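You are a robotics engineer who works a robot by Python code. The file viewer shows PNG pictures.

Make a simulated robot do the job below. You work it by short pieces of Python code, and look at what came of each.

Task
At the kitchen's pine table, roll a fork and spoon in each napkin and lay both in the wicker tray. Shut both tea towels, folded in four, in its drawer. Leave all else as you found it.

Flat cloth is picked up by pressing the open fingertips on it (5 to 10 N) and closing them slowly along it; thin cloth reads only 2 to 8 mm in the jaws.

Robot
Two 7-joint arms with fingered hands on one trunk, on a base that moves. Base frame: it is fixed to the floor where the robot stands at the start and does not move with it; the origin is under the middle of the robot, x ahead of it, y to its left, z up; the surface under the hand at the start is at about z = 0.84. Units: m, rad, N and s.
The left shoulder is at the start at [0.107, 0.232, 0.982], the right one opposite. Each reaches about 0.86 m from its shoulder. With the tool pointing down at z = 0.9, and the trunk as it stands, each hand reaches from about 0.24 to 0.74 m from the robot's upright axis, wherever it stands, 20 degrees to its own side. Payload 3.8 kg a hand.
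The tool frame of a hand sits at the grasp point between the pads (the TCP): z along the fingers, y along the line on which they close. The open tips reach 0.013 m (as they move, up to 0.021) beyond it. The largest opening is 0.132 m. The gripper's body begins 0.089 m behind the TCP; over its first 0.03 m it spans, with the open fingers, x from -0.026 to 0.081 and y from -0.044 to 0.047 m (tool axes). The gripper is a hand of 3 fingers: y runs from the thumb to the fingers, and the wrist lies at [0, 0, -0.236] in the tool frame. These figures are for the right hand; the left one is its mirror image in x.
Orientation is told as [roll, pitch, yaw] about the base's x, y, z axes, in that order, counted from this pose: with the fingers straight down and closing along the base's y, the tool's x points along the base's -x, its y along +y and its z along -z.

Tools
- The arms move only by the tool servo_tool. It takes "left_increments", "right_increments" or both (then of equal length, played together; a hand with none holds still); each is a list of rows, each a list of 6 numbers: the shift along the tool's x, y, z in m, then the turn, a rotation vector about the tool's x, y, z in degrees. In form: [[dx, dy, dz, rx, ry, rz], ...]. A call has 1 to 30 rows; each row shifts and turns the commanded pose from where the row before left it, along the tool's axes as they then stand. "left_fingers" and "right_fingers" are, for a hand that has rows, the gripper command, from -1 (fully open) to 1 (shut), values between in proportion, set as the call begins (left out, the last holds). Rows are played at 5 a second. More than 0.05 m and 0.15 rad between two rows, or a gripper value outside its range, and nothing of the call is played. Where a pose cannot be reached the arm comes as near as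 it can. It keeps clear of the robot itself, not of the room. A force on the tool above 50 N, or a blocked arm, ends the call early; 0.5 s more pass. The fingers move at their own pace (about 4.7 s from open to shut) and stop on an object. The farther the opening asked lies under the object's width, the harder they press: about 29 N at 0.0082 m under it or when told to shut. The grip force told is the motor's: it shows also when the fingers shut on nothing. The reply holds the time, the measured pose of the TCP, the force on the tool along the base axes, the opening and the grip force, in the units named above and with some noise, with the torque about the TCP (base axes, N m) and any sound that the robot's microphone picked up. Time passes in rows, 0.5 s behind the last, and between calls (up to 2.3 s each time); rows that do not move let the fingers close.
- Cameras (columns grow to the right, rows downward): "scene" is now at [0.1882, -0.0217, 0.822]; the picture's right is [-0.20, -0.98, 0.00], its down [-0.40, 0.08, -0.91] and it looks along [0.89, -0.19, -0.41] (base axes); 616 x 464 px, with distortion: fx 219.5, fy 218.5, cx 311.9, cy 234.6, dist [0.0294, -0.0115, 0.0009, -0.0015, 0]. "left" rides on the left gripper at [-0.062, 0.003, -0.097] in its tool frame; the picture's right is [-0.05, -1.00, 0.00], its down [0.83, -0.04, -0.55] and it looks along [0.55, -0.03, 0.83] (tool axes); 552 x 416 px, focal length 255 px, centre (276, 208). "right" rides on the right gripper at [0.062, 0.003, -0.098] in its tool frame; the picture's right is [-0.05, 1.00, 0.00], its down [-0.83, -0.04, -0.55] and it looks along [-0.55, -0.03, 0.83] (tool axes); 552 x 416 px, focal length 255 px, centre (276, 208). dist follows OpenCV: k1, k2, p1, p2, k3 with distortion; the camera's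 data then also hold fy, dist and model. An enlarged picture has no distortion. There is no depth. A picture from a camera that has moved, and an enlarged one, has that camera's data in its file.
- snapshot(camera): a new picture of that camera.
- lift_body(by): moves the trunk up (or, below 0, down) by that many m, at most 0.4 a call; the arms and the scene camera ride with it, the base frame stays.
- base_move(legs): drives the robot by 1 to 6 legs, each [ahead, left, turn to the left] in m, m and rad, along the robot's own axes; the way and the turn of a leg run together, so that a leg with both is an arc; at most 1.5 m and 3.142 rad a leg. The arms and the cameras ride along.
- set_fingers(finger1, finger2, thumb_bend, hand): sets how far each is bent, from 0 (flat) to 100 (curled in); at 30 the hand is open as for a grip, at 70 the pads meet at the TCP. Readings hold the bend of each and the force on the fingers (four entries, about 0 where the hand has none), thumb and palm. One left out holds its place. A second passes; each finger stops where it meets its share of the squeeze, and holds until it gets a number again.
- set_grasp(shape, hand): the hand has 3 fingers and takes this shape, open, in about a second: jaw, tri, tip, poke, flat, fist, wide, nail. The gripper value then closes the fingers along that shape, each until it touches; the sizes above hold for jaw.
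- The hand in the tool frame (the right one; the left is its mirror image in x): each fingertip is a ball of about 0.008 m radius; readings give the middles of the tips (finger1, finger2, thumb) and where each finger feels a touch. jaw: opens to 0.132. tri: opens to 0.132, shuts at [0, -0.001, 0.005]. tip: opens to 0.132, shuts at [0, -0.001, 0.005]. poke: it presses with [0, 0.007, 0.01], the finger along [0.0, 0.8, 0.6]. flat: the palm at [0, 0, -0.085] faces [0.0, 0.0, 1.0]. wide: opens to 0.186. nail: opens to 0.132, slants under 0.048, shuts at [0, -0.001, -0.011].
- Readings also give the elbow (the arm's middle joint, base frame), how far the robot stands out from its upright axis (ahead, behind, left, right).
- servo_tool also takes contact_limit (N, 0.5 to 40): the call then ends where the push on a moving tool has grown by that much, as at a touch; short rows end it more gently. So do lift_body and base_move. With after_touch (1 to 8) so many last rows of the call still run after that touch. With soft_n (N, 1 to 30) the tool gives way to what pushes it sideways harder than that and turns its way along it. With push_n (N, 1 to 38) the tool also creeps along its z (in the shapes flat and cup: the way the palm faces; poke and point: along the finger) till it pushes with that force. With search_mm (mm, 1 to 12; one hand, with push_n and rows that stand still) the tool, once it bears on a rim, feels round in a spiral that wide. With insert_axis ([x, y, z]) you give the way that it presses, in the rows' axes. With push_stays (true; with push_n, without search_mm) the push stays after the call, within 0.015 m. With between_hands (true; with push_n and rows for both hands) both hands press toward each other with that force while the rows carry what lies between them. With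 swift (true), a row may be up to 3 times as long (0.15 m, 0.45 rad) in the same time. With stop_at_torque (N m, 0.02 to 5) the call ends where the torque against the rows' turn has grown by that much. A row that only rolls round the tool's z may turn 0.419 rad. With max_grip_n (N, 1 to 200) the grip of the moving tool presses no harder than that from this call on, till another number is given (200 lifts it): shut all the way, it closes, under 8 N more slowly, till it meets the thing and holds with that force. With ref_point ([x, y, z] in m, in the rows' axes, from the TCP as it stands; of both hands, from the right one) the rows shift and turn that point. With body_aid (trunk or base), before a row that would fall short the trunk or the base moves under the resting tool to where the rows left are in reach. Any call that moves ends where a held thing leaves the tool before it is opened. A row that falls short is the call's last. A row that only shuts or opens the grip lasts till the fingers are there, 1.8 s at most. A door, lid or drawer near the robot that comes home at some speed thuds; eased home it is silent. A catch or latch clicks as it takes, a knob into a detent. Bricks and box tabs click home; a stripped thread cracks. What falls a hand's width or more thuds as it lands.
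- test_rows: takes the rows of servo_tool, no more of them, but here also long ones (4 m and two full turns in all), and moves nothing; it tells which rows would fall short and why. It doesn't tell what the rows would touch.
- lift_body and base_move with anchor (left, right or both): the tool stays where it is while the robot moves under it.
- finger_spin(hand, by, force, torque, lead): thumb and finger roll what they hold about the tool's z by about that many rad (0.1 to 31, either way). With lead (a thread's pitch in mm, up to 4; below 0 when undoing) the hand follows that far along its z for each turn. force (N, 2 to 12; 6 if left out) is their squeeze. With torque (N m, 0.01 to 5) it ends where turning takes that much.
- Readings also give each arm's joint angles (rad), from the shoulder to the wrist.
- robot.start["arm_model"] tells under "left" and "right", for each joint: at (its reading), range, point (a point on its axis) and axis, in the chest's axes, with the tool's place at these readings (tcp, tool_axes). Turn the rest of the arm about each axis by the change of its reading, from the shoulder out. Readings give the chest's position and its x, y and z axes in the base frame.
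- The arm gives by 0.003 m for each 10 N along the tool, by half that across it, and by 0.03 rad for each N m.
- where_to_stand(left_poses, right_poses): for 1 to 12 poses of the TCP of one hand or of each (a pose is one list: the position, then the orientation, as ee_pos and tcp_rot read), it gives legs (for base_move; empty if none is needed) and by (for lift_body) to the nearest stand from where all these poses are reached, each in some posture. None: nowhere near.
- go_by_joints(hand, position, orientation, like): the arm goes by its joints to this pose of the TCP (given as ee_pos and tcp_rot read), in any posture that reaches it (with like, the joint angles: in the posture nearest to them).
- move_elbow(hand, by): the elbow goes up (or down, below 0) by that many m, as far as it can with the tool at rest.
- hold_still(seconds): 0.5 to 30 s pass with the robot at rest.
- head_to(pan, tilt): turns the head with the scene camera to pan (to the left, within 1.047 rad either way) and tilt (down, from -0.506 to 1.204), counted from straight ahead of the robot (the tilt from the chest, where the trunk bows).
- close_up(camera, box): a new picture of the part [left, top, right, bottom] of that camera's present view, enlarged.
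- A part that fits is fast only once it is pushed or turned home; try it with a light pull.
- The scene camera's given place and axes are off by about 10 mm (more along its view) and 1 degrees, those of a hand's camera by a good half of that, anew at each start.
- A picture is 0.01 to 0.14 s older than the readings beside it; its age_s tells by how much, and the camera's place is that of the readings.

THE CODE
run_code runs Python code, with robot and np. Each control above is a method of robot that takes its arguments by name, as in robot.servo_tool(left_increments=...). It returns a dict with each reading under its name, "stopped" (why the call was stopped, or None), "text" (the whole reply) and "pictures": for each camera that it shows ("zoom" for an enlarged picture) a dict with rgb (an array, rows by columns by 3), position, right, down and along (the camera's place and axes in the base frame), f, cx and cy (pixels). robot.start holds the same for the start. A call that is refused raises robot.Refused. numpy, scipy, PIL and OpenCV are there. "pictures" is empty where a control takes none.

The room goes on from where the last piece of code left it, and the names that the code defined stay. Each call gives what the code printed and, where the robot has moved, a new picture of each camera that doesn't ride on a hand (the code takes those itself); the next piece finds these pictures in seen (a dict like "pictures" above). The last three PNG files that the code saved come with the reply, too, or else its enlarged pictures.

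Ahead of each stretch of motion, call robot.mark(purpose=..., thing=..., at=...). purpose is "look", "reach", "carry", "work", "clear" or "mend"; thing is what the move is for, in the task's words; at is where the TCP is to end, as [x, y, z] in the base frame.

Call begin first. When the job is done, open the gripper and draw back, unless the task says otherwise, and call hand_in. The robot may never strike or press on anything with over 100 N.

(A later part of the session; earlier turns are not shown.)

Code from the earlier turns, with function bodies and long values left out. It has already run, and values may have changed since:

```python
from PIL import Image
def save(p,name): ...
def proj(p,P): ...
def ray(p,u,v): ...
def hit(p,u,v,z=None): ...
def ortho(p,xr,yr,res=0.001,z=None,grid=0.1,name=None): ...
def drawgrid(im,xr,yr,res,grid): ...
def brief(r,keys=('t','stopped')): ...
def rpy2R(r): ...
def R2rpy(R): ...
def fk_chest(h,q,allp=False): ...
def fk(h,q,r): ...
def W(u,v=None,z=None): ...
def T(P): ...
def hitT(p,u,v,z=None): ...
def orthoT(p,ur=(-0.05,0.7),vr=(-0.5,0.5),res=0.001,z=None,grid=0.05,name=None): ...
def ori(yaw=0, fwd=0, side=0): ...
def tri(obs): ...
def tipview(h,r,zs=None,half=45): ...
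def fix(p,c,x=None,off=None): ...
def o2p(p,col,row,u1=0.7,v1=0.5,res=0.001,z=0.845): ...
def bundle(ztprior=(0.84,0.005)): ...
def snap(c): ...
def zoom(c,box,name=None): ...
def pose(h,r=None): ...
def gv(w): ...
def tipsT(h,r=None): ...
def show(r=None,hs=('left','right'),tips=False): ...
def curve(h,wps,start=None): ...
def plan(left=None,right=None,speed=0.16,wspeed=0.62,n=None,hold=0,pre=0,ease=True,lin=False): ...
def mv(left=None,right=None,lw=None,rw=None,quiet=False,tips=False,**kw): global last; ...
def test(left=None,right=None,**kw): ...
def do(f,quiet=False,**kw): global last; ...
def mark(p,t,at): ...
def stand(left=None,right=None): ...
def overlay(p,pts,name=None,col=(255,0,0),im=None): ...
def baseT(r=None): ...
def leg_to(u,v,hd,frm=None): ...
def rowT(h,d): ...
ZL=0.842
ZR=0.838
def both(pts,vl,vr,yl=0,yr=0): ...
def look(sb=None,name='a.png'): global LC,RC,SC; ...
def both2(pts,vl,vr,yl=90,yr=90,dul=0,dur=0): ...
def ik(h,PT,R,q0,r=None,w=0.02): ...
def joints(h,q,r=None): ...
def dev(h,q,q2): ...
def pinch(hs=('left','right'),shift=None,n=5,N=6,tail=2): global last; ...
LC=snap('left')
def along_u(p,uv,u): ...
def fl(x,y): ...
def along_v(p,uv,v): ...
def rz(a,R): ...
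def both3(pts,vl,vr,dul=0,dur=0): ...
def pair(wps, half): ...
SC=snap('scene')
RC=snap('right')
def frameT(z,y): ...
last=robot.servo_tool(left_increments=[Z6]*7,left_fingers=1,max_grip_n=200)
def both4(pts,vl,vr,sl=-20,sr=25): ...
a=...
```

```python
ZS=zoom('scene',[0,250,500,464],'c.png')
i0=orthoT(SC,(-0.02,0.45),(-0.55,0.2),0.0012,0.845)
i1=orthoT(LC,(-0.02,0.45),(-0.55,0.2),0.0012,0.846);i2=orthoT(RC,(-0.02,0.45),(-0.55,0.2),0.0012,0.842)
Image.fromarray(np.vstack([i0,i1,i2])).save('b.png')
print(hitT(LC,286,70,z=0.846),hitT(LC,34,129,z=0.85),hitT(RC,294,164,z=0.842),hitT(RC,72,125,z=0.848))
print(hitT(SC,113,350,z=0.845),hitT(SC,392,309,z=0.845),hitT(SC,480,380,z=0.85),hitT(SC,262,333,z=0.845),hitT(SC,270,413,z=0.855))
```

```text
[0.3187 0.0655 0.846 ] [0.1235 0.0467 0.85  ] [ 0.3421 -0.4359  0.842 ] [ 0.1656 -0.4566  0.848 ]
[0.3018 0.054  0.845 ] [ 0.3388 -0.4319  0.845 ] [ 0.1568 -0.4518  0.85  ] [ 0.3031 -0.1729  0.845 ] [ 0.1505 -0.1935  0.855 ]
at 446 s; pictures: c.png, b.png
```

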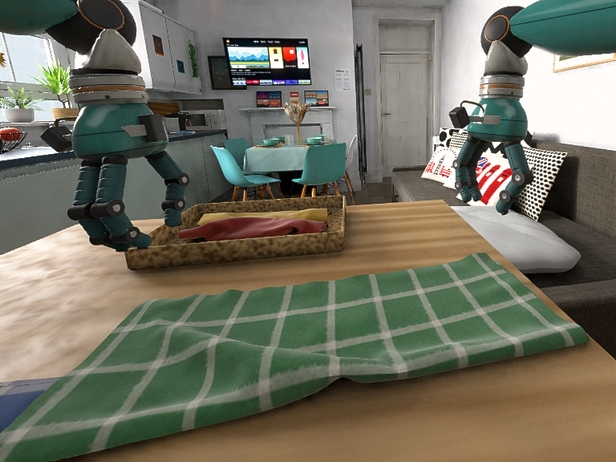

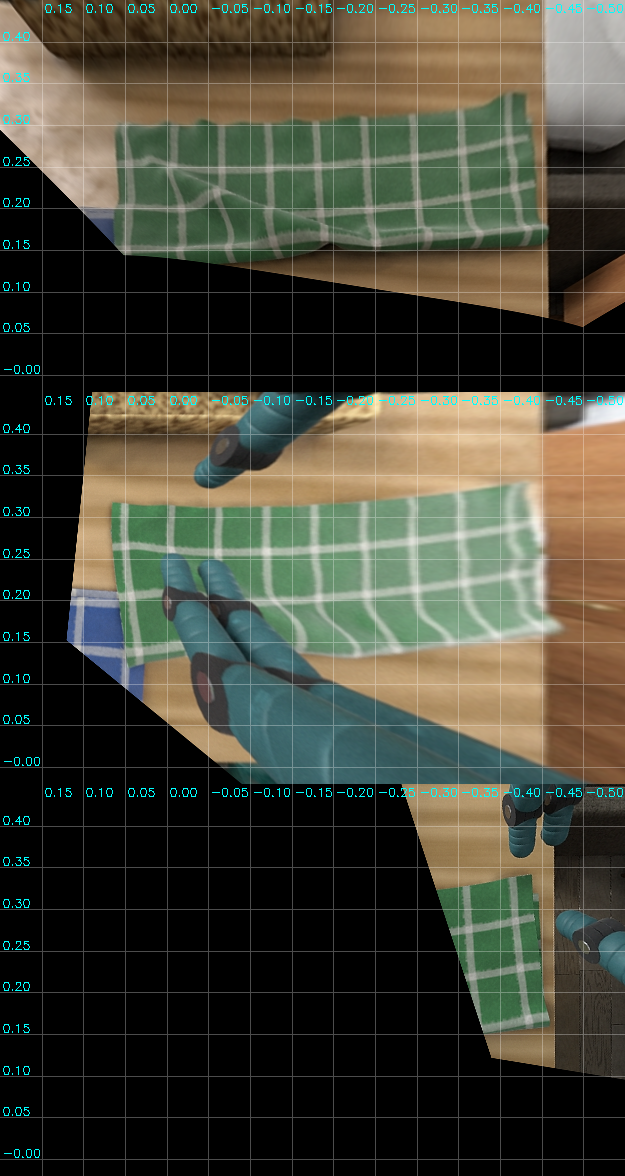

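```python
print(last['left_shape'],last['right_shape'])
c=pair([(0.224,-0.1895,0.085,5.5,0),(0.224,-0.1895,0.040,5.5,0)],0.0578)
a=dict(left=[([0.292,-0.09,ZL+0.11],ori(38,0))]+c['left'],right=[([0.205,-0.29,ZR+0.11],ori(-30,0))]+c['right'])
test(**a)
mark('reach','green tea towel',c['left'][-1][0])
mv(**a,lw=0.046,rw=0.046,tips=True)
look([100,200,450,464])
i1=orthoT(LC,(0.05,0.40),(-0.45,0.1),0.001,0.846);i2=orthoT(RC,(0.05,0.40),(-0.45,0.1),0.001,0.844)
Image.fromarray(np.hstack([i1,i2])).save('b.png')
```

```text
jaw jaw
15 every row is in reach
left fingertips at the last pose, as now bent (base frame): [[0.513, -0.199, 0.877], [0.49, -0.196, 0.877], [0.492, -0.256, 0.878]]
right fingertips at the last pose, as now bent (base frame): [[0.377, -0.178, 0.874], [0.4, -0.182, 0.874], [0.379, -0.236, 0.875]]
t 449.6 stopped: None | base [-0.262  -0.1925] 0.1 chest z 1.1798
  left [ 0.2807 -0.1839  0.8816] z [-0. -0. -1.] yaw 5.3 F [ 0.3 -0.1 -0.2] w 0.046 g 0.1 q [ 1.69  0.4  -1.56  1.04 -1.42  1.33 -0.52]
    tips [[0.2897, -0.1516, 0.8766], [0.266, -0.1544, 0.8757], [0.2832, -0.2155, 0.877]] [0.0, 0.1, 0.1, 0.1, 0.0, 0.0]
  right [ 0.1671 -0.1944  0.8785] z [-0.  0. -1.] yaw 5.6 F [-0.2  0.1 -0.1] w 0.0456 g 0.0 q [ 1.45  0.53 -1.25  1.63  1.39 -1.54 -0.29]
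    tips [[0.1514, -0.1651, 0.8738], [0.1746, -0.1626, 0.8738], [0.1704, -0.2259, 0.8746]] [0.1, 0.0, 0.1, 0.0, 0.0, 0.0]
   ["left joints allow a turn about the tool's z of: [2.443, -3.491]", "right joints allow a turn about the tool's z of: [3.491, -2.618]"]
at 450 s; pictures: scene, a.png, c.png, b.png
```

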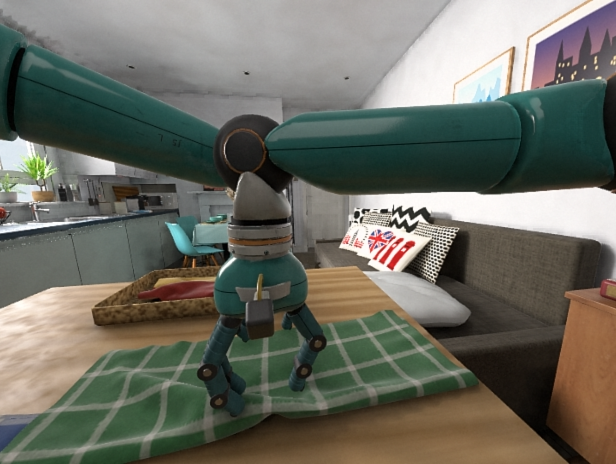

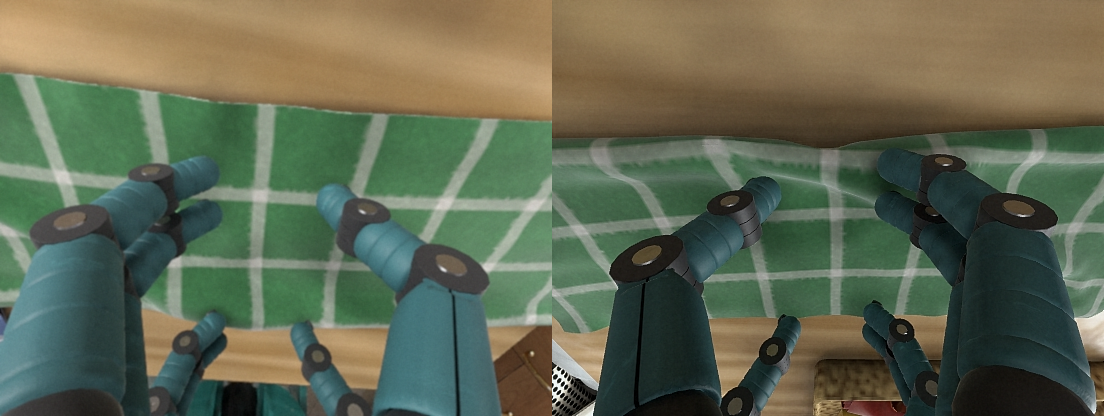

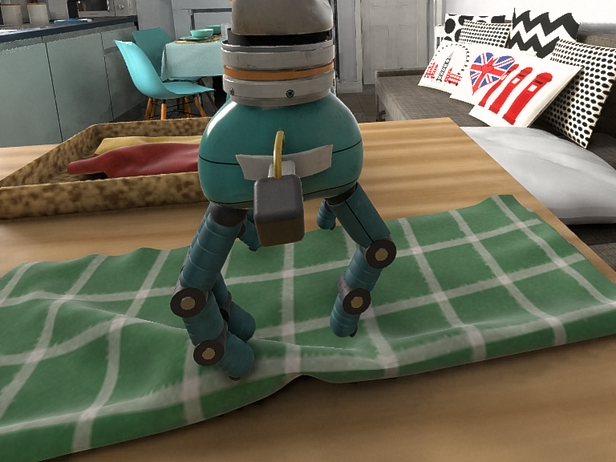

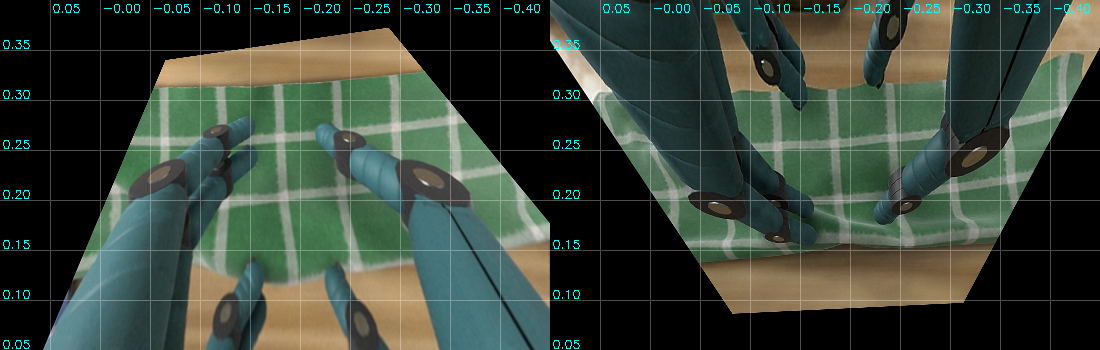

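```python
mv(**pair([(0.228,-0.189,0.019,5.5,0)],0.0578),speed=0.06,quiet=True)
pinch(n=8,N=8)
look([100,200,450,464])
```

```text
t 451.9 stopped: None | base [-0.262  -0.1925] 0.1 chest z 1.1799
  left [ 0.2857 -0.1833  0.8567] z [ 0.  0. -1.] yaw 5.4 F [ 0.1  1.3 11.1] w 0.0467 g 0.0 q [ 1.65  0.36 -1.57  0.97 -1.44  1.3  -0.56]
    tips [[0.2947, -0.1509, 0.852], [0.271, -0.1538, 0.8509], [0.2883, -0.2148, 0.8519]] [0.0, 0.1, 0.0, 0.0, 0.0, 0.1]
  right [ 0.1704 -0.1943  0.853 ] z [ 0. -0. -1.] yaw 5.5 F [-0.2 -1.3 12.2] w 0.0467 g 0.1 q [ 1.41  0.5  -1.28  1.58  1.34 -1.5  -0.31]
    tips [[0.1549, -0.1651, 0.8479], [0.18, -0.1633, 0.8482], [0.1738, -0.2258, 0.8494]] [0.1, 0.0, 0.1, 0.1, 0.0, 0.0]
   ["left joints allow a turn about the tool's z of: [2.443, -3.491]", "right joints allow a turn about the tool's z of: [3.491, -2.618]"]
t 456.4 stopped: None | base [-0.262  -0.1925] 0.1 chest z 1.1798
  left [ 0.2857 -0.1836  0.8564] z [ 0.  0. -1.] yaw 5.5 F [-1.4  0.1  7.6] w 0.0067 g 29.6 q [ 1.65  0.36 -1.57  0.98 -1.44  1.29 -0.55]
    tips [[0.2976, -0.175, 0.8529], [0.2729, -0.1775, 0.854], [0.2865, -0.1913, 0.8539]] [0.0, 0.0, 0.0, 0.1, 0.0, 0.0]
  right [ 0.1711 -0.194   0.8535] z [ 0.01 -0.   -1.  ] yaw 5.6 F [2.7 0.2 7.4] w 0.0027 g 29.2 q [ 1.42  0.51 -1.28  1.59  1.34 -1.5  -0.31]
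    tips [[0.1588, -0.1889, 0.8493], [0.1822, -0.1851, 0.8487], [0.1726, -0.2043, 0.8506]] [0.0, 0.0, 0.1, 0.0, 0.0, 0.1]
   ["left joints allow a turn about the tool's z of: [2.443, -3.491]", "right joints allow a turn about the tool's z of: [3.491, -2.618]"]
at 456 s; pictures: scene, a.png, c.png
```

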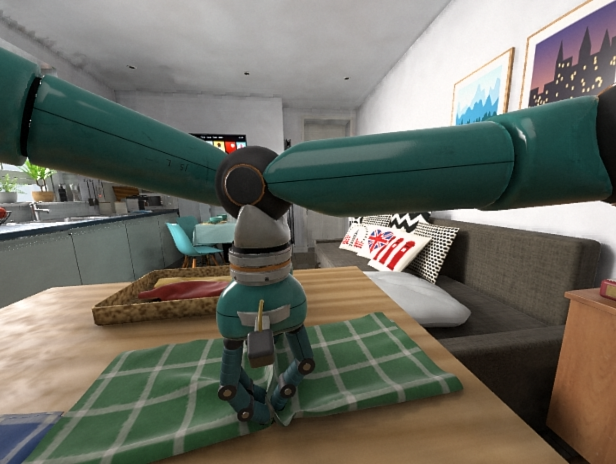

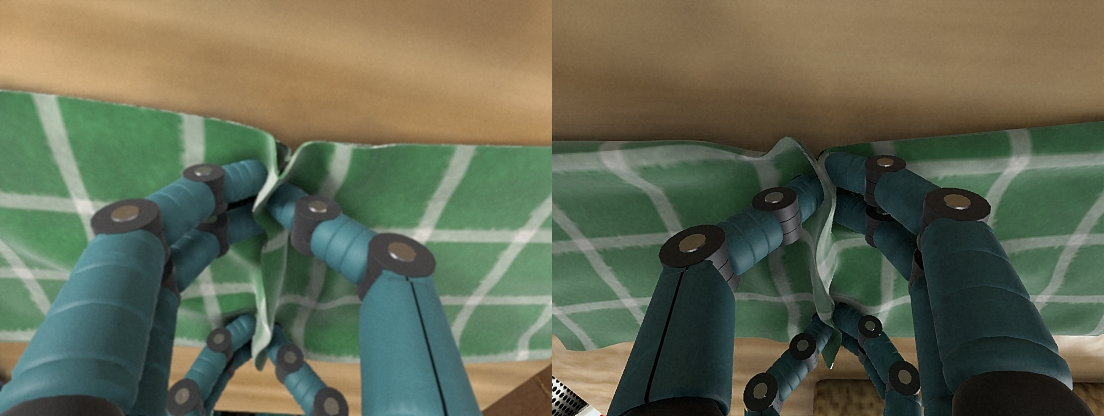

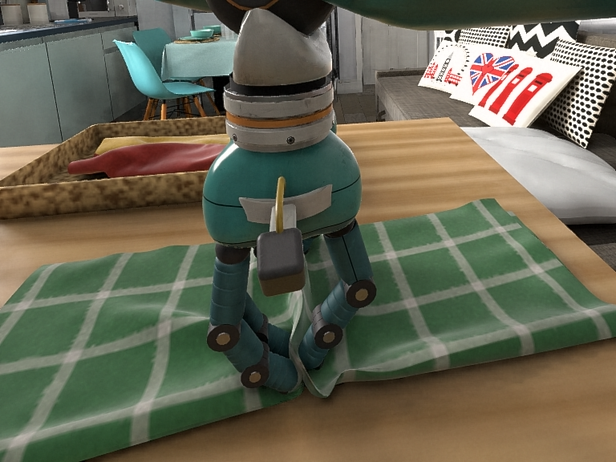

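```python
a=pair([(0.228,-0.189,0.06,5.5,0),(0.228,-0.189,0.262,5.5,0)],0.0578)
mark('work','green tea towel',a['left'][-1][0])
mv(**a,speed=0.11)
look([100,150,450,420])
```

```text
t 459.7 stopped: None | base [-0.262  -0.1925] 0.1 chest z 1.1802
  left [ 0.2856 -0.1839  1.1004] z [-0. -0. -1.] yaw 5.3 F [-0.6  0.3 -0.8] w 0.0055 g 28.8 q [ 2.    0.46 -1.42  0.92 -1.26  1.68 -0.6 ]
  right [ 0.1719 -0.1953  1.0957] z [-0.01  0.   -1.  ] yaw 5.0 F [ 0.6 -0.3 -0.6] w 0.0021 g 28.9 q [ 1.85  0.63 -1.14  1.55  1.79 -1.75 -0.31]
   ["left joints allow a turn about the tool's z of: [2.269, -3.665]", "right joints allow a turn about the tool's z of: [3.84, -2.618]"]
at 461 s; pictures: scene, a.png, c.png
```

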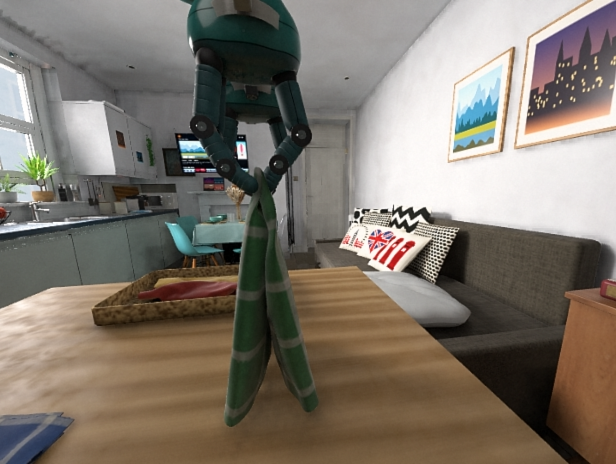

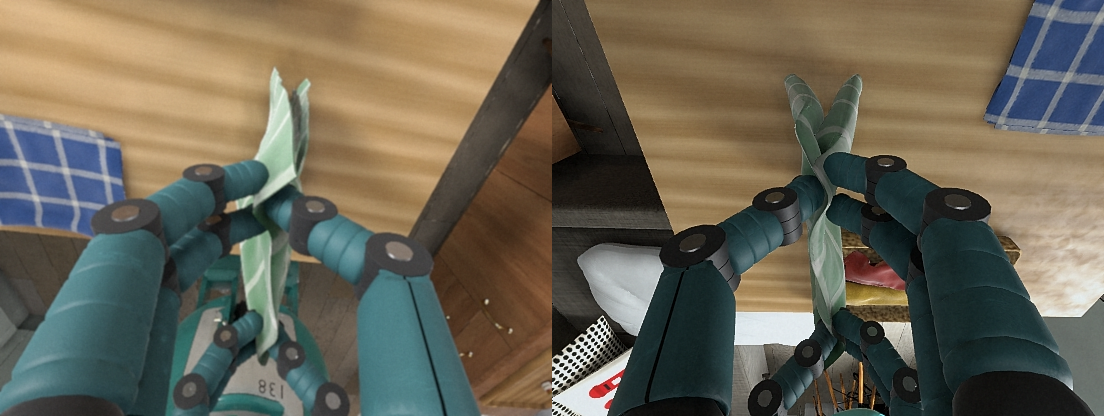

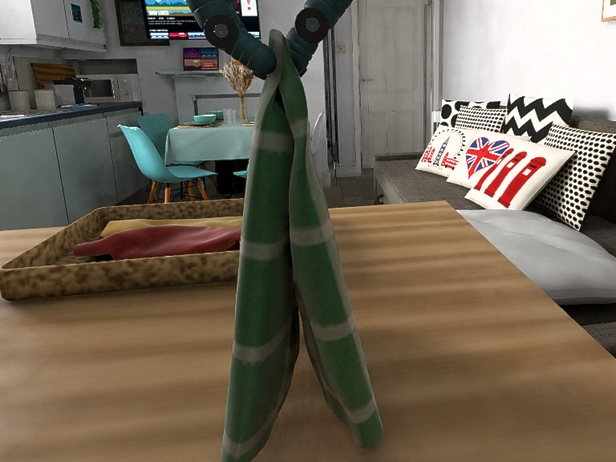

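```python
a=pair([(0.255,-0.175,0.266,30,3),(0.295,-0.15,0.266,62,9),(0.325,-0.13,0.258,90,15),(0.305,-0.13,0.232,90,15)],0.0578)
test(**a)
mark('work','green tea towel',a['left'][-1][0])
mv(**a,speed=0.12,wspeed=0.5)
look([100,150,400,380])
```

```text
16 every row is in reach
left fingertips at the last pose, as now bent (base frame): [[0.545, -0.111, 1.068], [0.541, -0.135, 1.069], [0.555, -0.126, 1.073]]
right fingertips at the last pose, as now bent (base frame): [[0.511, -0.246, 1.064], [0.518, -0.223, 1.064], [0.529, -0.238, 1.069]]
t 466.1 stopped: None | base [-0.262  -0.1925] 0.1 chest z 1.1797
  left [ 0.3048 -0.0713  1.0739] z [ 0.26  0.   -0.97] yaw 90.3 F [ 0.3 -0.3 -0.4] w 0.0051 g 28.8 q [ 1.98  0.88 -1.58  1.46 -1.4   1.35  0.99]
  right [ 0.3043 -0.1866  1.0693] z [ 0.26 -0.   -0.96] yaw 90.1 F [-0.1 -0.1 -0.5] w 0.0017 g 28.9 q [ 1.83  0.51 -1.2   1.23  1.45 -1.6  -2.04]
   ["left joints allow a turn about the tool's z of: [3.84, -2.094]", "right joints allow a turn about the tool's z of: [5.061, -0.873]"]
at 467 s; pictures: scene, a.png, c.png
```

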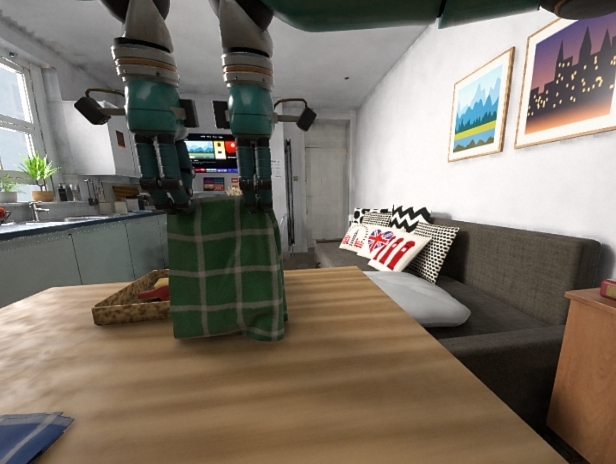

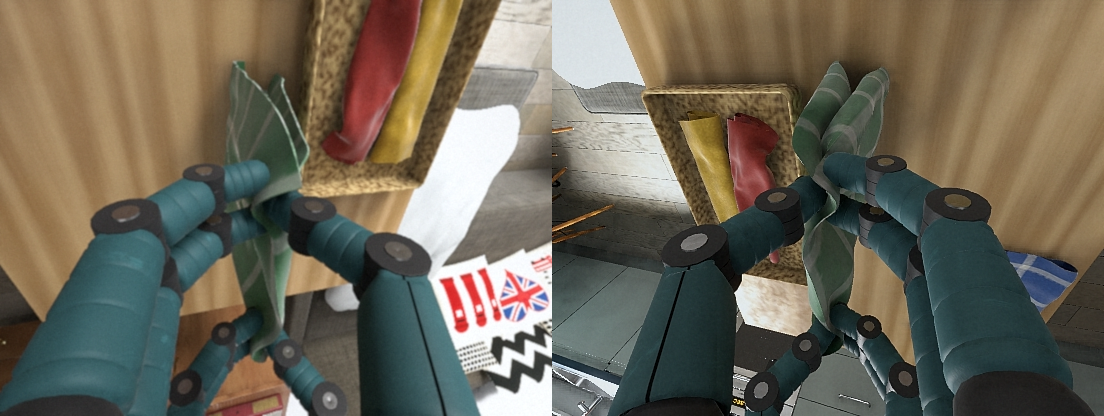

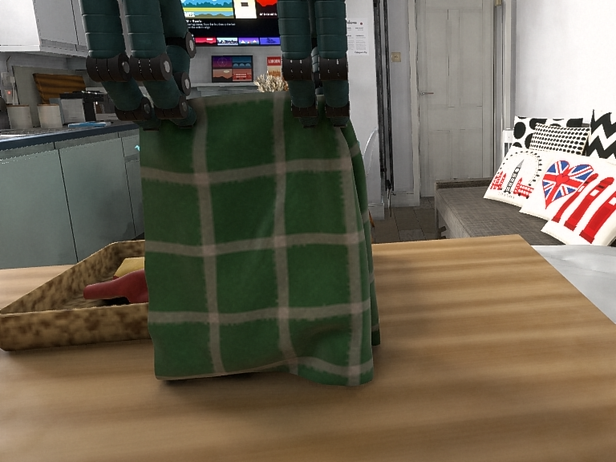

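```python
mark('work','green tea towel',[0.05,-0.072,ZL+0.027])
do('base_move',legs=[[-0.085,0,0]])
look([100,150,400,420])
```

```text
t 468.7 stopped: None | base [-0.3444 -0.1918] 0.1 chest z 1.1799
  left [ 0.2227 -0.0718  1.0732] z [ 0.25  0.   -0.97] yaw 90.2 F [ 0.5 -0.3 -0.7] w 0.0051 g 29.4 q [ 1.98  0.87 -1.58  1.46 -1.4   1.35  0.98]
  right [ 0.2224 -0.1878  1.0687] z [ 0.26 -0.   -0.97] yaw 90.1 F [-0.   0.1 -0.7] w 0.0017 g 29.4 q [ 1.83  0.51 -1.2   1.23  1.45 -1.6  -2.04]
at 470 s; pictures: scene, a.png, c.png
```

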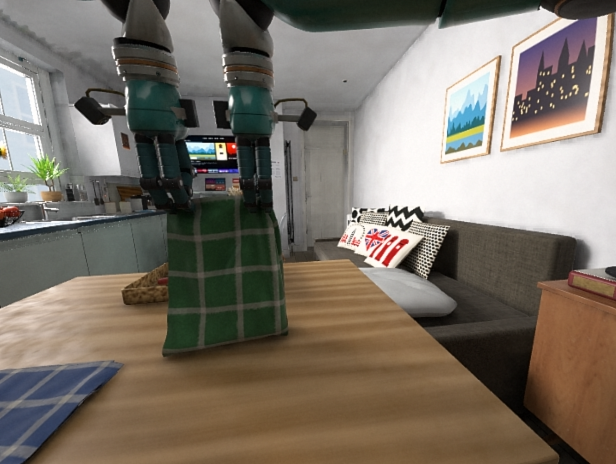

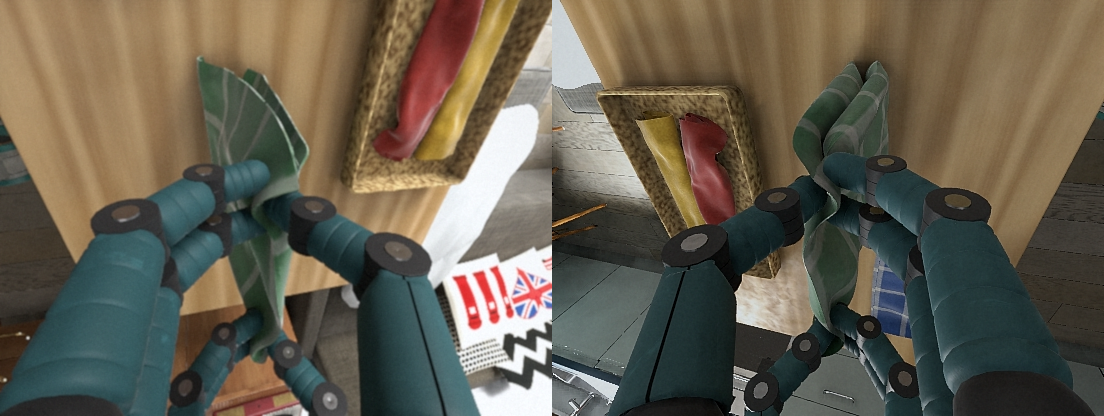

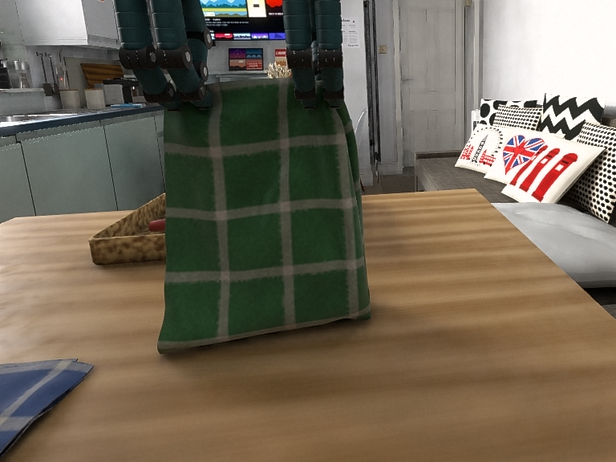

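```python
print(tri([(SC,163,356),(LC,198,57)]))
print(tri([(SC,288,332),(RC,324,61)]))
print(hitT(LC,198,57,z=0.85),hitT(LC,222,69,z=0.85),hitT(LC,250,70,z=0.85),hitT(LC,262,75,z=0.85))
print(hitT(RC,324,61,z=0.845),hitT(RC,300,63,z=0.845))
zoom('left',[160,30,340,165],'b.png');zoom('right',[210,40,390,175],'c.png');
```

```text
(array([ 0.1988, -0.0277,  0.8395]), [array([ 1. , -0.5]), array([-0.8, -1.3])])
(array([ 0.2262, -0.2204,  0.8368]), [array([1.3, 0. ]), array([-0.3,  2.4])])
[ 0.1994 -0.0282  0.85  ] [ 0.2235 -0.0385  0.85  ] [ 0.2543 -0.0385  0.85  ] [ 0.2682 -0.0432  0.85  ]
[ 0.2252 -0.2234  0.845 ] [ 0.2518 -0.2222  0.845 ]
at 470 s; pictures: b.png, c.png
```

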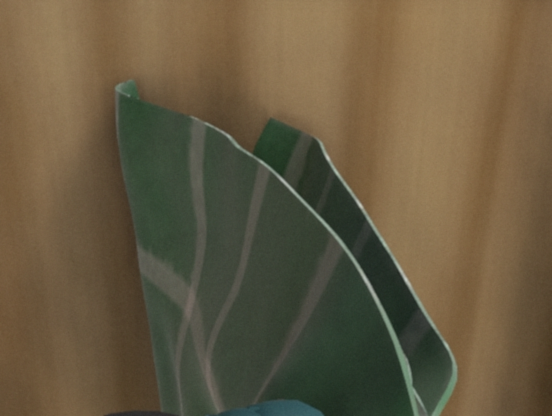

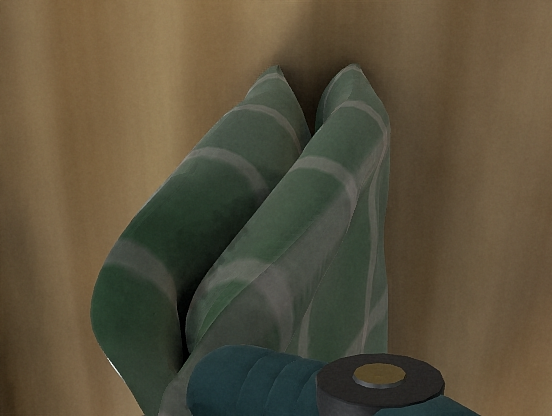

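```python
a=pair([(0.245,-0.13,0.256,90,16),(0.325,-0.13,0.252,90,19)],0.0578)
b=pair([(0.295,-0.13,0.226,90,14),(0.225,-0.13,0.200,90,8),(0.15,-0.13,0.14,90,10),(0.09,-0.13,0.07,90,17),(0.05,-0.13,0.030,90,22)],0.0578)
test(left=a['left']+b['left'],right=a['right']+b['right'])
mark('work','green tea towel',b['left'][-1][0])
mv(**a,speed=0.11,quiet=True)
mv(**b,speed=0.12)
look([100,250,420,464])
```

```text
17 every row is in reach
left fingertips at the last pose, as now bent (base frame): [[0.299, -0.046, 0.866], [0.294, -0.07, 0.867], [0.308, -0.061, 0.873]]
right fingertips at the last pose, as now bent (base frame): [[0.265, -0.181, 0.862], [0.273, -0.158, 0.862], [0.281, -0.173, 0.869]]
t 475.4 stopped: None | base [-0.3447 -0.1918] 0.1 chest z 1.1793
  left [ 0.0505 -0.0726  0.872 ] z [ 0.38  0.   -0.93] yaw 89.9 F [ 0.5  0.1 -0.3] w 0.0051 g 29.1 q [ 1.69  0.92 -1.79  2.26 -2.18  1.2   1.88]
  right [ 0.0508 -0.1863  0.8675] z [ 0.37  0.   -0.93] yaw 89.9 F [ 0.1 -0.2 -0.3] w 0.0017 g 29.1 q [ 1.48  0.53 -1.45  2.01  0.96 -1.53 -1.31]
   ["left joints allow a turn about the tool's z of: [5.585, -1.92]", "right joints allow a turn about the tool's z of: [4.887, -2.793]"]
at 476 s; pictures: scene, a.png, c.png
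```

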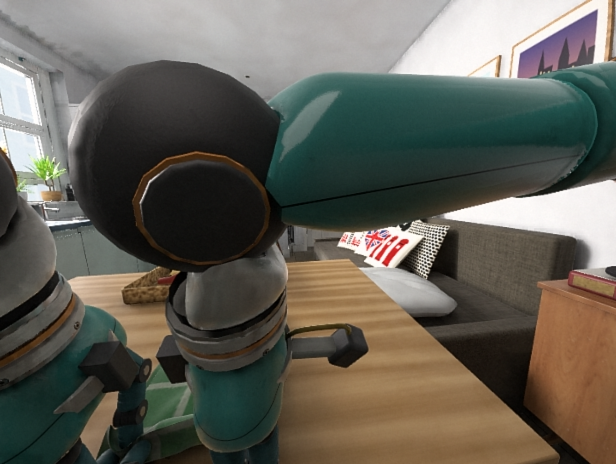

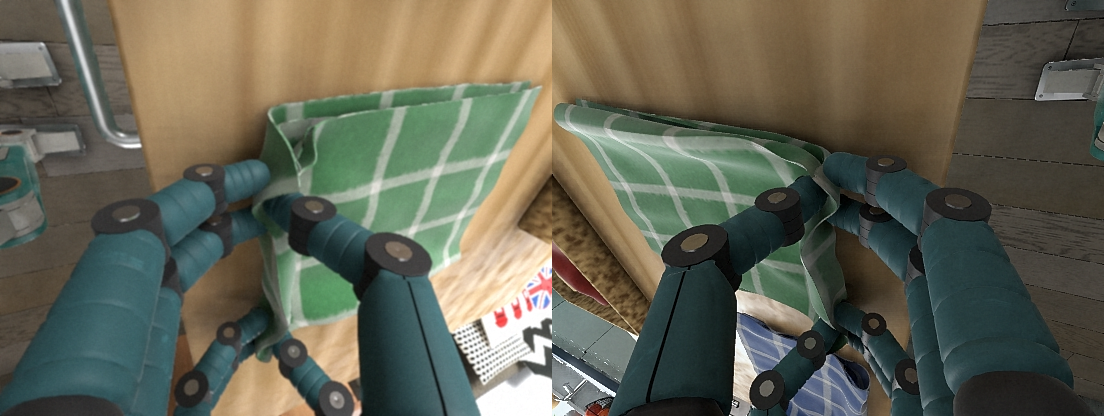

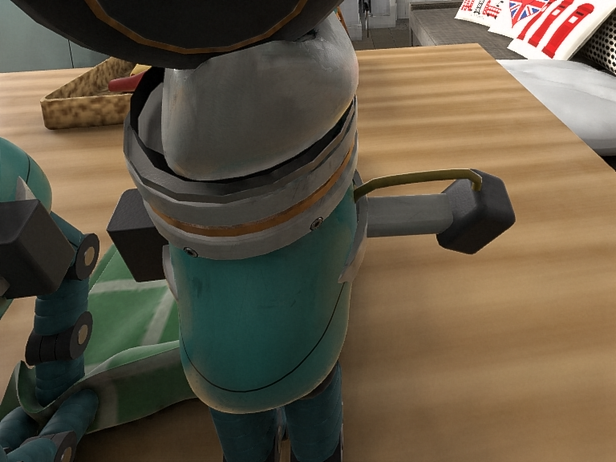

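```python
H1=snap('left')
mark('clear','green tea towel',[0.02,-0.06,ZL+0.10])
mv(**pair([(0.034,-0.13,0.028,90,22)],0.0578),lw=0.034,rw=0.034,n=6,ease=False,hold=1,quiet=True)
a=dict(left=[([0.02,-0.070,ZL+0.06],ori(90,22)),([0.01,-0.04,ZL+0.10],ori(90,18))],right=[([0.02,-0.19,ZR+0.06],ori(90,22)),([0.02,-0.24,ZR+0.11],ori(80,15))])
mv(**a,speed=0.12)
look([0,250,420,464])
```

```text
t 479.0 stopped: None | base [-0.3446 -0.1919] 0.1 chest z 1.1792
  left [ 0.0102 -0.0397  0.9417] z [ 0.31 -0.   -0.95] yaw 90.0 F [ 0.6 -0.2 -0.1] w 0.0346 g 0.1 q [ 1.84  1.14 -1.73  2.45 -1.92  1.21  1.77]
  right [ 0.0202 -0.2406  0.9476] z [ 0.26  0.01 -0.96] yaw 79.6 F [ 0.  -0.1 -0.4] w 0.0344 g 0.0 q [ 1.52  0.74 -1.24  2.22  1.25 -1.63 -1.2 ]
   ["left joints allow a turn about the tool's z of: [5.061, -1.222]", "right joints allow a turn about the tool's z of: [4.363, -1.92]"]
at 479 s; pictures: scene, a.png, c.png
```

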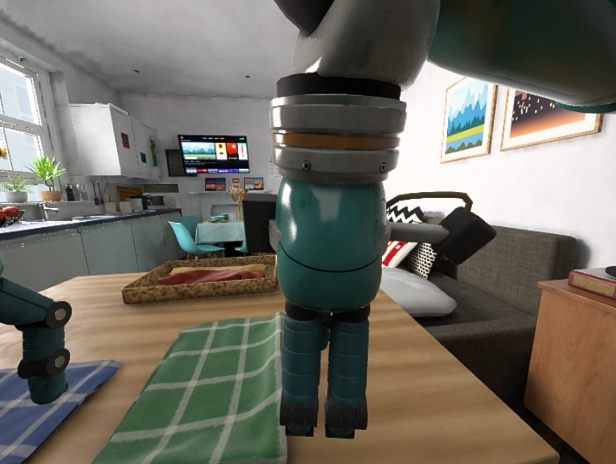

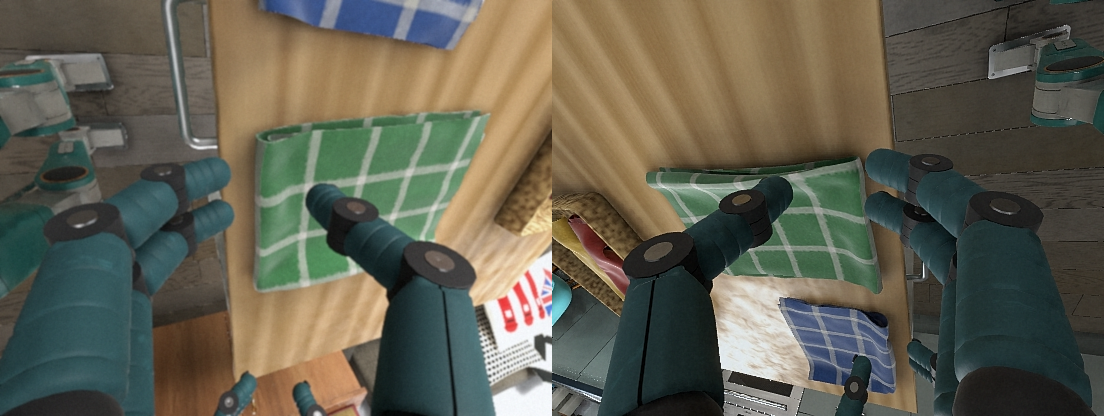

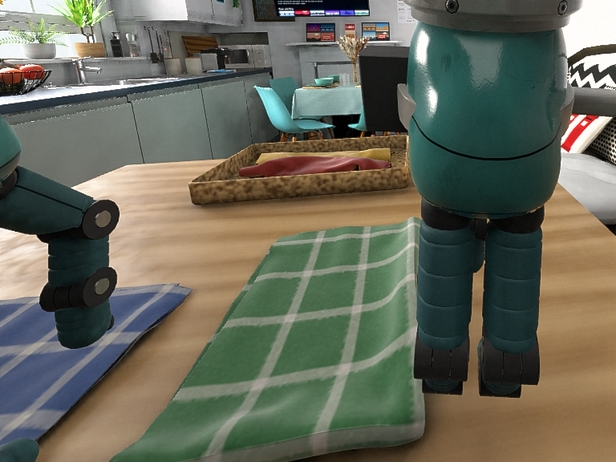

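```python
i1=orthoT(LC,(-0.05,0.35),(-0.3,0.3),0.001,0.850);i2=orthoT(RC,(-0.05,0.35),(-0.3,0.3),0.001,0.848)
Image.fromarray(np.hstack([i1,i2])).save('b.png')
print('bend',tri([(H1,103,133),(LC,190,141),(RC,374,272)]))
print('post',tri([(H1,138,142),(LC,215,144)]))
for uv in [(172,20),(177,70),(184,120)]: print(hitT(LC,*uv,z=0.77),hitT(LC,*uv,z=0.76))
for uv in [(68,5),(82,60),(95,110)]: print(hitT(H1,*uv,z=0.77),hitT(H1,*uv,z=0.76))
print(last['stands out'],last['trunk travel left (down, up)'],T(last['chest position']),last['chest axes'])
zoom('left',[0,0,276,208],'c.png');zoom('right',[300,0,552,300],'a.png');
```

```text
bend (array([-0.0192, -0.048 ,  0.8272]), [array([-16. ,  -0.6]), array([0.9, 0.3]), array([-4.6, -1.3])])
post (array([-0.0003, -0.0545,  0.8219]), [array([-0.1, -2.4]), array([-0.1,  1.4])])
[-0.0208  0.0314  0.77  ] [-0.0208  0.0316  0.76  ]
[-0.0225 -0.0039  0.77  ] [-0.0226 -0.005   0.76  ]
[-0.0227 -0.0466  0.77  ] [-0.0229 -0.0492  0.76  ]
[-0.0218  0.0002  0.77  ] [-0.0237  0.0007  0.76  ]
[-0.0233 -0.0242  0.77  ] [-0.0253 -0.0249  0.76  ]
[-0.0249 -0.0509  0.77  ] [-0.0269 -0.0531  0.76  ]
[0.42, 0.28, 0.5, 0.4] [-0.477, 0.005] [-0.3573 -0.1936  1.1792] [[0.9567, -0.2497, -0.1496], [0.2525, 0.9676, -0.0001], [0.1447, -0.0377, 0.9888]]
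at 479 s; pictures: b.png, c.png, a.png
```

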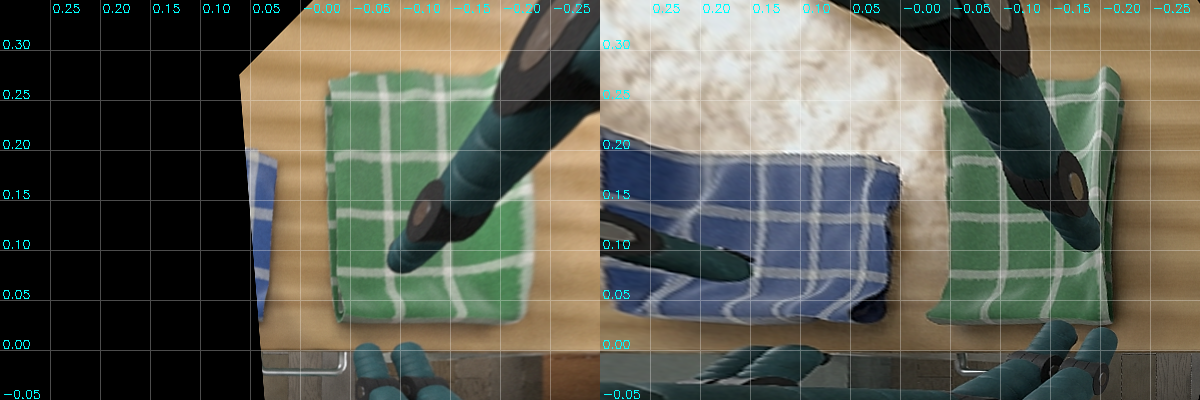

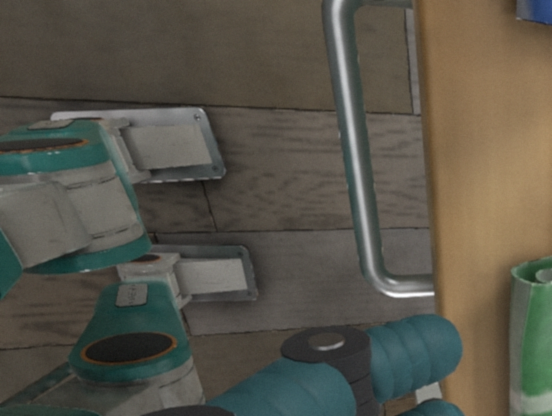

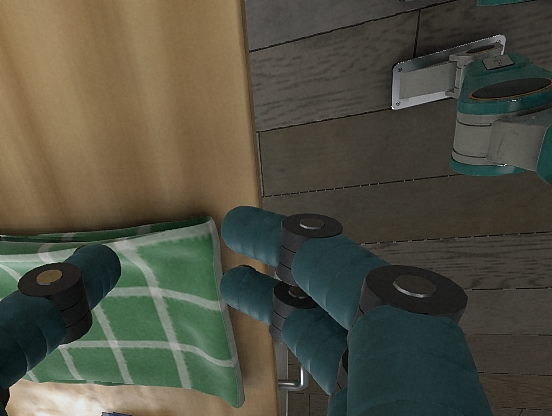

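```python
bu,bv=baseT()[0][:2] if isinstance(baseT(),tuple) else baseT()[:2]
print(baseT())
for B in [(-0.58,-0.19),(-0.58,-0.24),(-0.63,-0.19),(-0.55,-0.26)]:
  for f in (60,):
    d=np.array([bu-B[0],bv-B[1],0])
    P0=np.array([-0.016,-0.005,0.772])
    R_=ori(90,f)
    print(B,f,end=' ')
    test(left=[(P0+d+[-0.07,0,0.04],R_),(P0+d,R_),(P0+d+[-0.36,0,0],R_)],speed=0.2,lin=True)
```

```text
[-0.3446 -0.1919  0.0023]
(-0.58, -0.19) 60 19 left hand would fall short: row 5, 6, 7, 8, 9, 10, 11, 14, 15, 16, 17, 18, 19 (row 5: joint 5 at its end (1 is at the shoulder); short by 0.006 m and 0.017 rad; another posture of the arm reaches the last pose; with body_aid the robot looks for a place from which the rows are in reach)
left fingertips at the last pose, as now bent (base frame): [[0.131, 0.066, 0.748], [0.124, 0.043, 0.748], [0.151, 0.048, 0.792]]
(-0.58, -0.24) 60 19 left hand would fall short: row 5, 6, 7, 8, 9, 10, 11, 12, 13, 14, 15, 16, 17, 18, 19 (row 5: joint 5 at its end (1 is at the shoulder); short by 0.012 m and 0.052 rad; another posture of the arm reaches the last pose; with body_aid the robot looks for a place from which the rows are in reach)
left fingertips at the last pose, as now bent (base frame): [[0.143, 0.114, 0.748], [0.137, 0.091, 0.748], [0.164, 0.097, 0.792]]
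(-0.63, -0.19) 60 19 left hand would fall short: row 6, 7, 8, 10, 11, 12, 13, 14, 15, 19 (row 6: joint 5 at its end (1 is at the shoulder); short by 0.036 m and 0.122 rad; another posture of the arm reaches the last pose; with body_aid the robot looks for a place from which the rows are in reach)
left fingertips at the last pose, as now bent (base frame): [[0.179, 0.053, 0.748], [0.173, 0.03, 0.748], [0.2, 0.035, 0.792]]
(-0.55, -0.26) 60 19 left hand would fall short: row 5, 6, 7, 8, 9, 10, 11, 12, 13, 14, 15, 16, 17, 18, 19 (row 5: joint 5 at its end (1 is at the shoulder); short by 0.019 m and 0.07 rad; another posture of the arm reaches the last pose; with body_aid the robot looks for a place from which the rows are in reach)
left fingertips at the last pose, as now bent (base frame): [[0.119, 0.141, 0.747], [0.113, 0.118, 0.747], [0.14, 0.124, 0.792]]
at 479 s; pictures: scene
```

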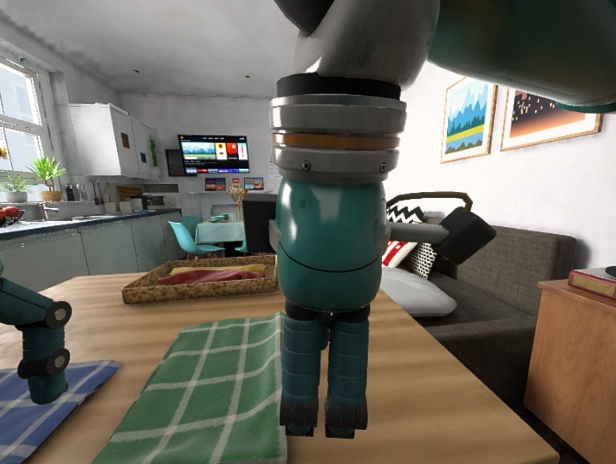

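```python
def tst(**a):
    rows=plan(**a)
    t=robot.test_rows(**{k:v[:30] for k,v in rows.items()})['text']
    return len(next(iter(rows.values()))),t.split('\n')[0][:260]
for B in [(-0.58,-0.19),(-0.56,-0.25)]:
  for f in (30,38,45,50):
    d=np.array([bu-B[0],bv-B[1],0])
    P0=np.array([-0.016,-0.005,0.772])
    R_=ori(90,f)
    print(B,f,tst(left=[(P0+d+[-0.05,0,0.05],R_),(P0+d,R_),(P0+d+[-0.36,0,0],R_)],speed=0.2,lin=True))
    q=last['left_joint angles']
    for du in (0,-0.12,-0.24,-0.36):
        q,e1,e2=ik('left',P0+d+[du,0,0],R_,q);print('    ',np.round(q,2),round(e1,4),joints('left',q)[1]-d)
```

```text
(-0.58, -0.19) 30 (18, 'left hand would fall short: row 14, 15, 16, 17, 18 (row 14: joint 5 at its end (1 is at the shoulder); short by 0.003 m and 0.0 rad; no clear posture reaches the last pose from here; it does with the base -0.071 m ahead and 0.071 to the left; it does with the ')
     [ 1.49  0.84 -1.86  1.62 -2.34  0.79  1.57] 0.0 [-0.2641  0.192   1.1604]
     [ 1.4   0.98 -1.85  2.06 -2.63  1.05  1.85] 0.0 [-0.2918  0.2353  1.1506]
     [ 1.39  0.94 -2.03  2.39 -2.81  1.33  2.14] 0.0026 [-0.2896  0.23    1.141 ]
     [ 1.52  0.26 -2.51  2.46 -2.81  1.7   2.95] 0.0274 [-0.2421  0.0293  1.0966]
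(-0.58, -0.19) 38 (18, 'left hand would fall short: row 12, 13, 14, 15, 16, 17, 18 (row 12: joint 5 at its end (1 is at the shoulder); short by 0.04 m and 0.0 rad; no clear posture reaches the last pose from here; it does with the base -0.071 m ahead and 0.071 to the left; it does wi')
     [ 1.43  0.86 -1.84  1.69 -2.63  0.86  1.77] 0.0 [-0.2714  0.2018  1.1442]
     [ 1.39  0.95 -1.91  2.1  -2.81  1.14  1.99] 0.0019 [-0.2888  0.2295  1.1436]
     [ 1.77  0.42 -2.52  2.37 -2.81  1.41  2.85] 0.0072 [-0.2273  0.0556  1.1937]
     [ 1.42  0.21 -2.5   2.46 -2.81  1.94  2.95] 0.016 [-0.2551  0.0251  1.0616]
(-0.58, -0.19) 45 (18, 'left hand would fall short: row 9, 10, 11, 12, 13, 14, 15, 16, 17, 18 (row 9: joint 5 at its end (1 is at the shoulder); short by 0.039 m and 0.0 rad; another posture of the arm reaches the last pose; with body_aid the robot looks for a place from which the ro')
     [ 1.45  0.83 -1.93  1.72 -2.81  0.91  1.97] 0.0014 [-0.267   0.194   1.1458]
     [ 1.83  0.49 -2.52  2.08 -2.81  1.15  2.72] 0.0067 [-0.2291  0.0705  1.2198]
     [ 1.7   0.34 -2.52  2.35 -2.81  1.6   2.91] 0.0101 [-0.2288  0.0371  1.1628]
     [ 1.44  0.2  -2.51  2.46 -2.81  1.96  2.95] 0.0164 [-0.2537  0.021   1.0658]
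(-0.58, -0.19) 50 (18, 'left hand would fall short: row 6, 7, 8, 9, 10, 11, 12, 13, 14, 15 (row 6: joint 5 at its end (1 is at the shoulder); short by 0.022 m and 0.07 rad; another posture of the arm reaches the last pose; with body_aid the robot looks for a place from which the rows')
     [ 1.81  0.49 -2.52  1.7  -2.81  0.88  2.62] 0.005 [-0.2287  0.071   1.2121]
     [ 1.8   0.44 -2.52  2.07 -2.81  1.29  2.77] 0.0092 [-0.2275  0.0564  1.2035]
     [ 1.65  0.29 -2.52  2.32 -2.81  1.73  2.94] 0.012 [-0.232   0.0282  1.1406]
     [ 1.45  0.2  -2.52  2.46 -2.81  1.96  2.95] 0.0196 [-0.2521  0.0184  1.0703]
(-0.56, -0.25) 30 (18, 'left hand would fall short: row 14, 15, 16, 17, 18 (row 14: joint 5 at its end (1 is at the shoulder); short by 0.029 m and 0.0 rad; no clear posture reaches the last pose from here; it does with the base -0.1 m ahead and 0.0 to the left; it does with the tool')
     [ 1.46  1.   -1.88  1.71 -2.4   0.73  1.56] 0.0 [-0.2714  0.1777  1.1696]
     [ 1.33  1.16 -1.86  2.14 -2.72  0.98  1.8 ] 0.0 [-0.3126  0.223   1.1611]
     [ 0.28  1.13 -0.83  2.44 -2.81  1.34  1.25] 0.0048 [-0.4885  0.2689  1.0211]
     [-0.83 -0.35  0.04  2.46 -2.81  1.01 -0.64] 0.0345 [-0.7716 -0.14    0.9687]
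(-0.56, -0.25) 38 (18, 'left hand would fall short: row 11, 12, 13, 14, 15, 16, 17, 18 (row 11: joint 5 at its end (1 is at the shoulder); short by 0.025 m and 0.0 rad; no clear posture reaches the last pose from here; it does with the base 0.1 m ahead and 0.0 to the left; it does wi')
     [ 1.37  1.02 -1.83  1.78 -2.71  0.8   1.76] 0.0 [-0.282   0.1888  1.1515]
     [ 0.59  1.1  -0.99  2.16 -2.81  1.17  1.3 ] 0.0035 [-0.4153  0.2518  1.0353]
     [-0.38 -0.35  0.24  2.41 -2.81  1.26 -0.59] 0.0105 [-0.6749 -0.1166  0.8952]
     [-0.94 -0.35 -0.02  2.46 -2.73  0.83 -0.72] 0.0208 [-0.789  -0.1479  0.9921]
(-0.56, -0.25) 45 (18, 'left hand would fall short: row 6, 7, 8, 9, 10, 11, 12, 13, 14, 15, 16, 17, 18 (row 6: joint 5 at its end (1 is at the shoulder); short by 0.005 m and 0.017 rad; another posture of the arm reaches the last pose; with body_aid the robot looks for a place from w')
     [ 0.85  1.   -1.15  1.8  -2.81  0.95  1.33] 0.0028 [-0.3499  0.2179  1.0492]
     [ 0.15  0.79 -0.41  2.15 -2.81  1.12  0.73] 0.0101 [-0.5181  0.2095  0.9391]
     [-0.48 -0.35  0.15  2.39 -2.81  1.06 -0.6 ] 0.006 [-0.6977 -0.1215  0.9075]
     [-0.99 -0.35 -0.02  2.46 -2.58  0.74 -0.83] 0.008 [-0.7973 -0.1514  1.0047]
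(-0.56, -0.25) 50 (18, 'left hand would fall short: row 6, 7, 8, 9, 10, 11, 12, 13, 14, 15, 16, 17, 18 (row 6: joint 5 at its end (1 is at the shoulder); short by 0.036 m and 0.105 rad; another posture of the arm reaches the last pose; with body_aid the robot looks for a place from w')
     [ 0.62  0.91 -0.83  1.79 -2.81  0.93  1.05] 0.0073 [-0.3904  0.2141  0.9998]
     [-0.08 -0.35  0.33  2.13 -2.81  1.02 -0.65] 0.0082 [-0.594  -0.1106  0.8716]
     [-0.54 -0.35  0.1   2.37 -2.81  0.91 -0.62] 0.0026 [-0.711  -0.125   0.9161]
     [-1.02 -0.2  -0.08  2.46 -2.61  0.6  -0.7 ] 0.0 [-0.8223 -0.1117  1.0116]
at 479 s; pictures: scene
```

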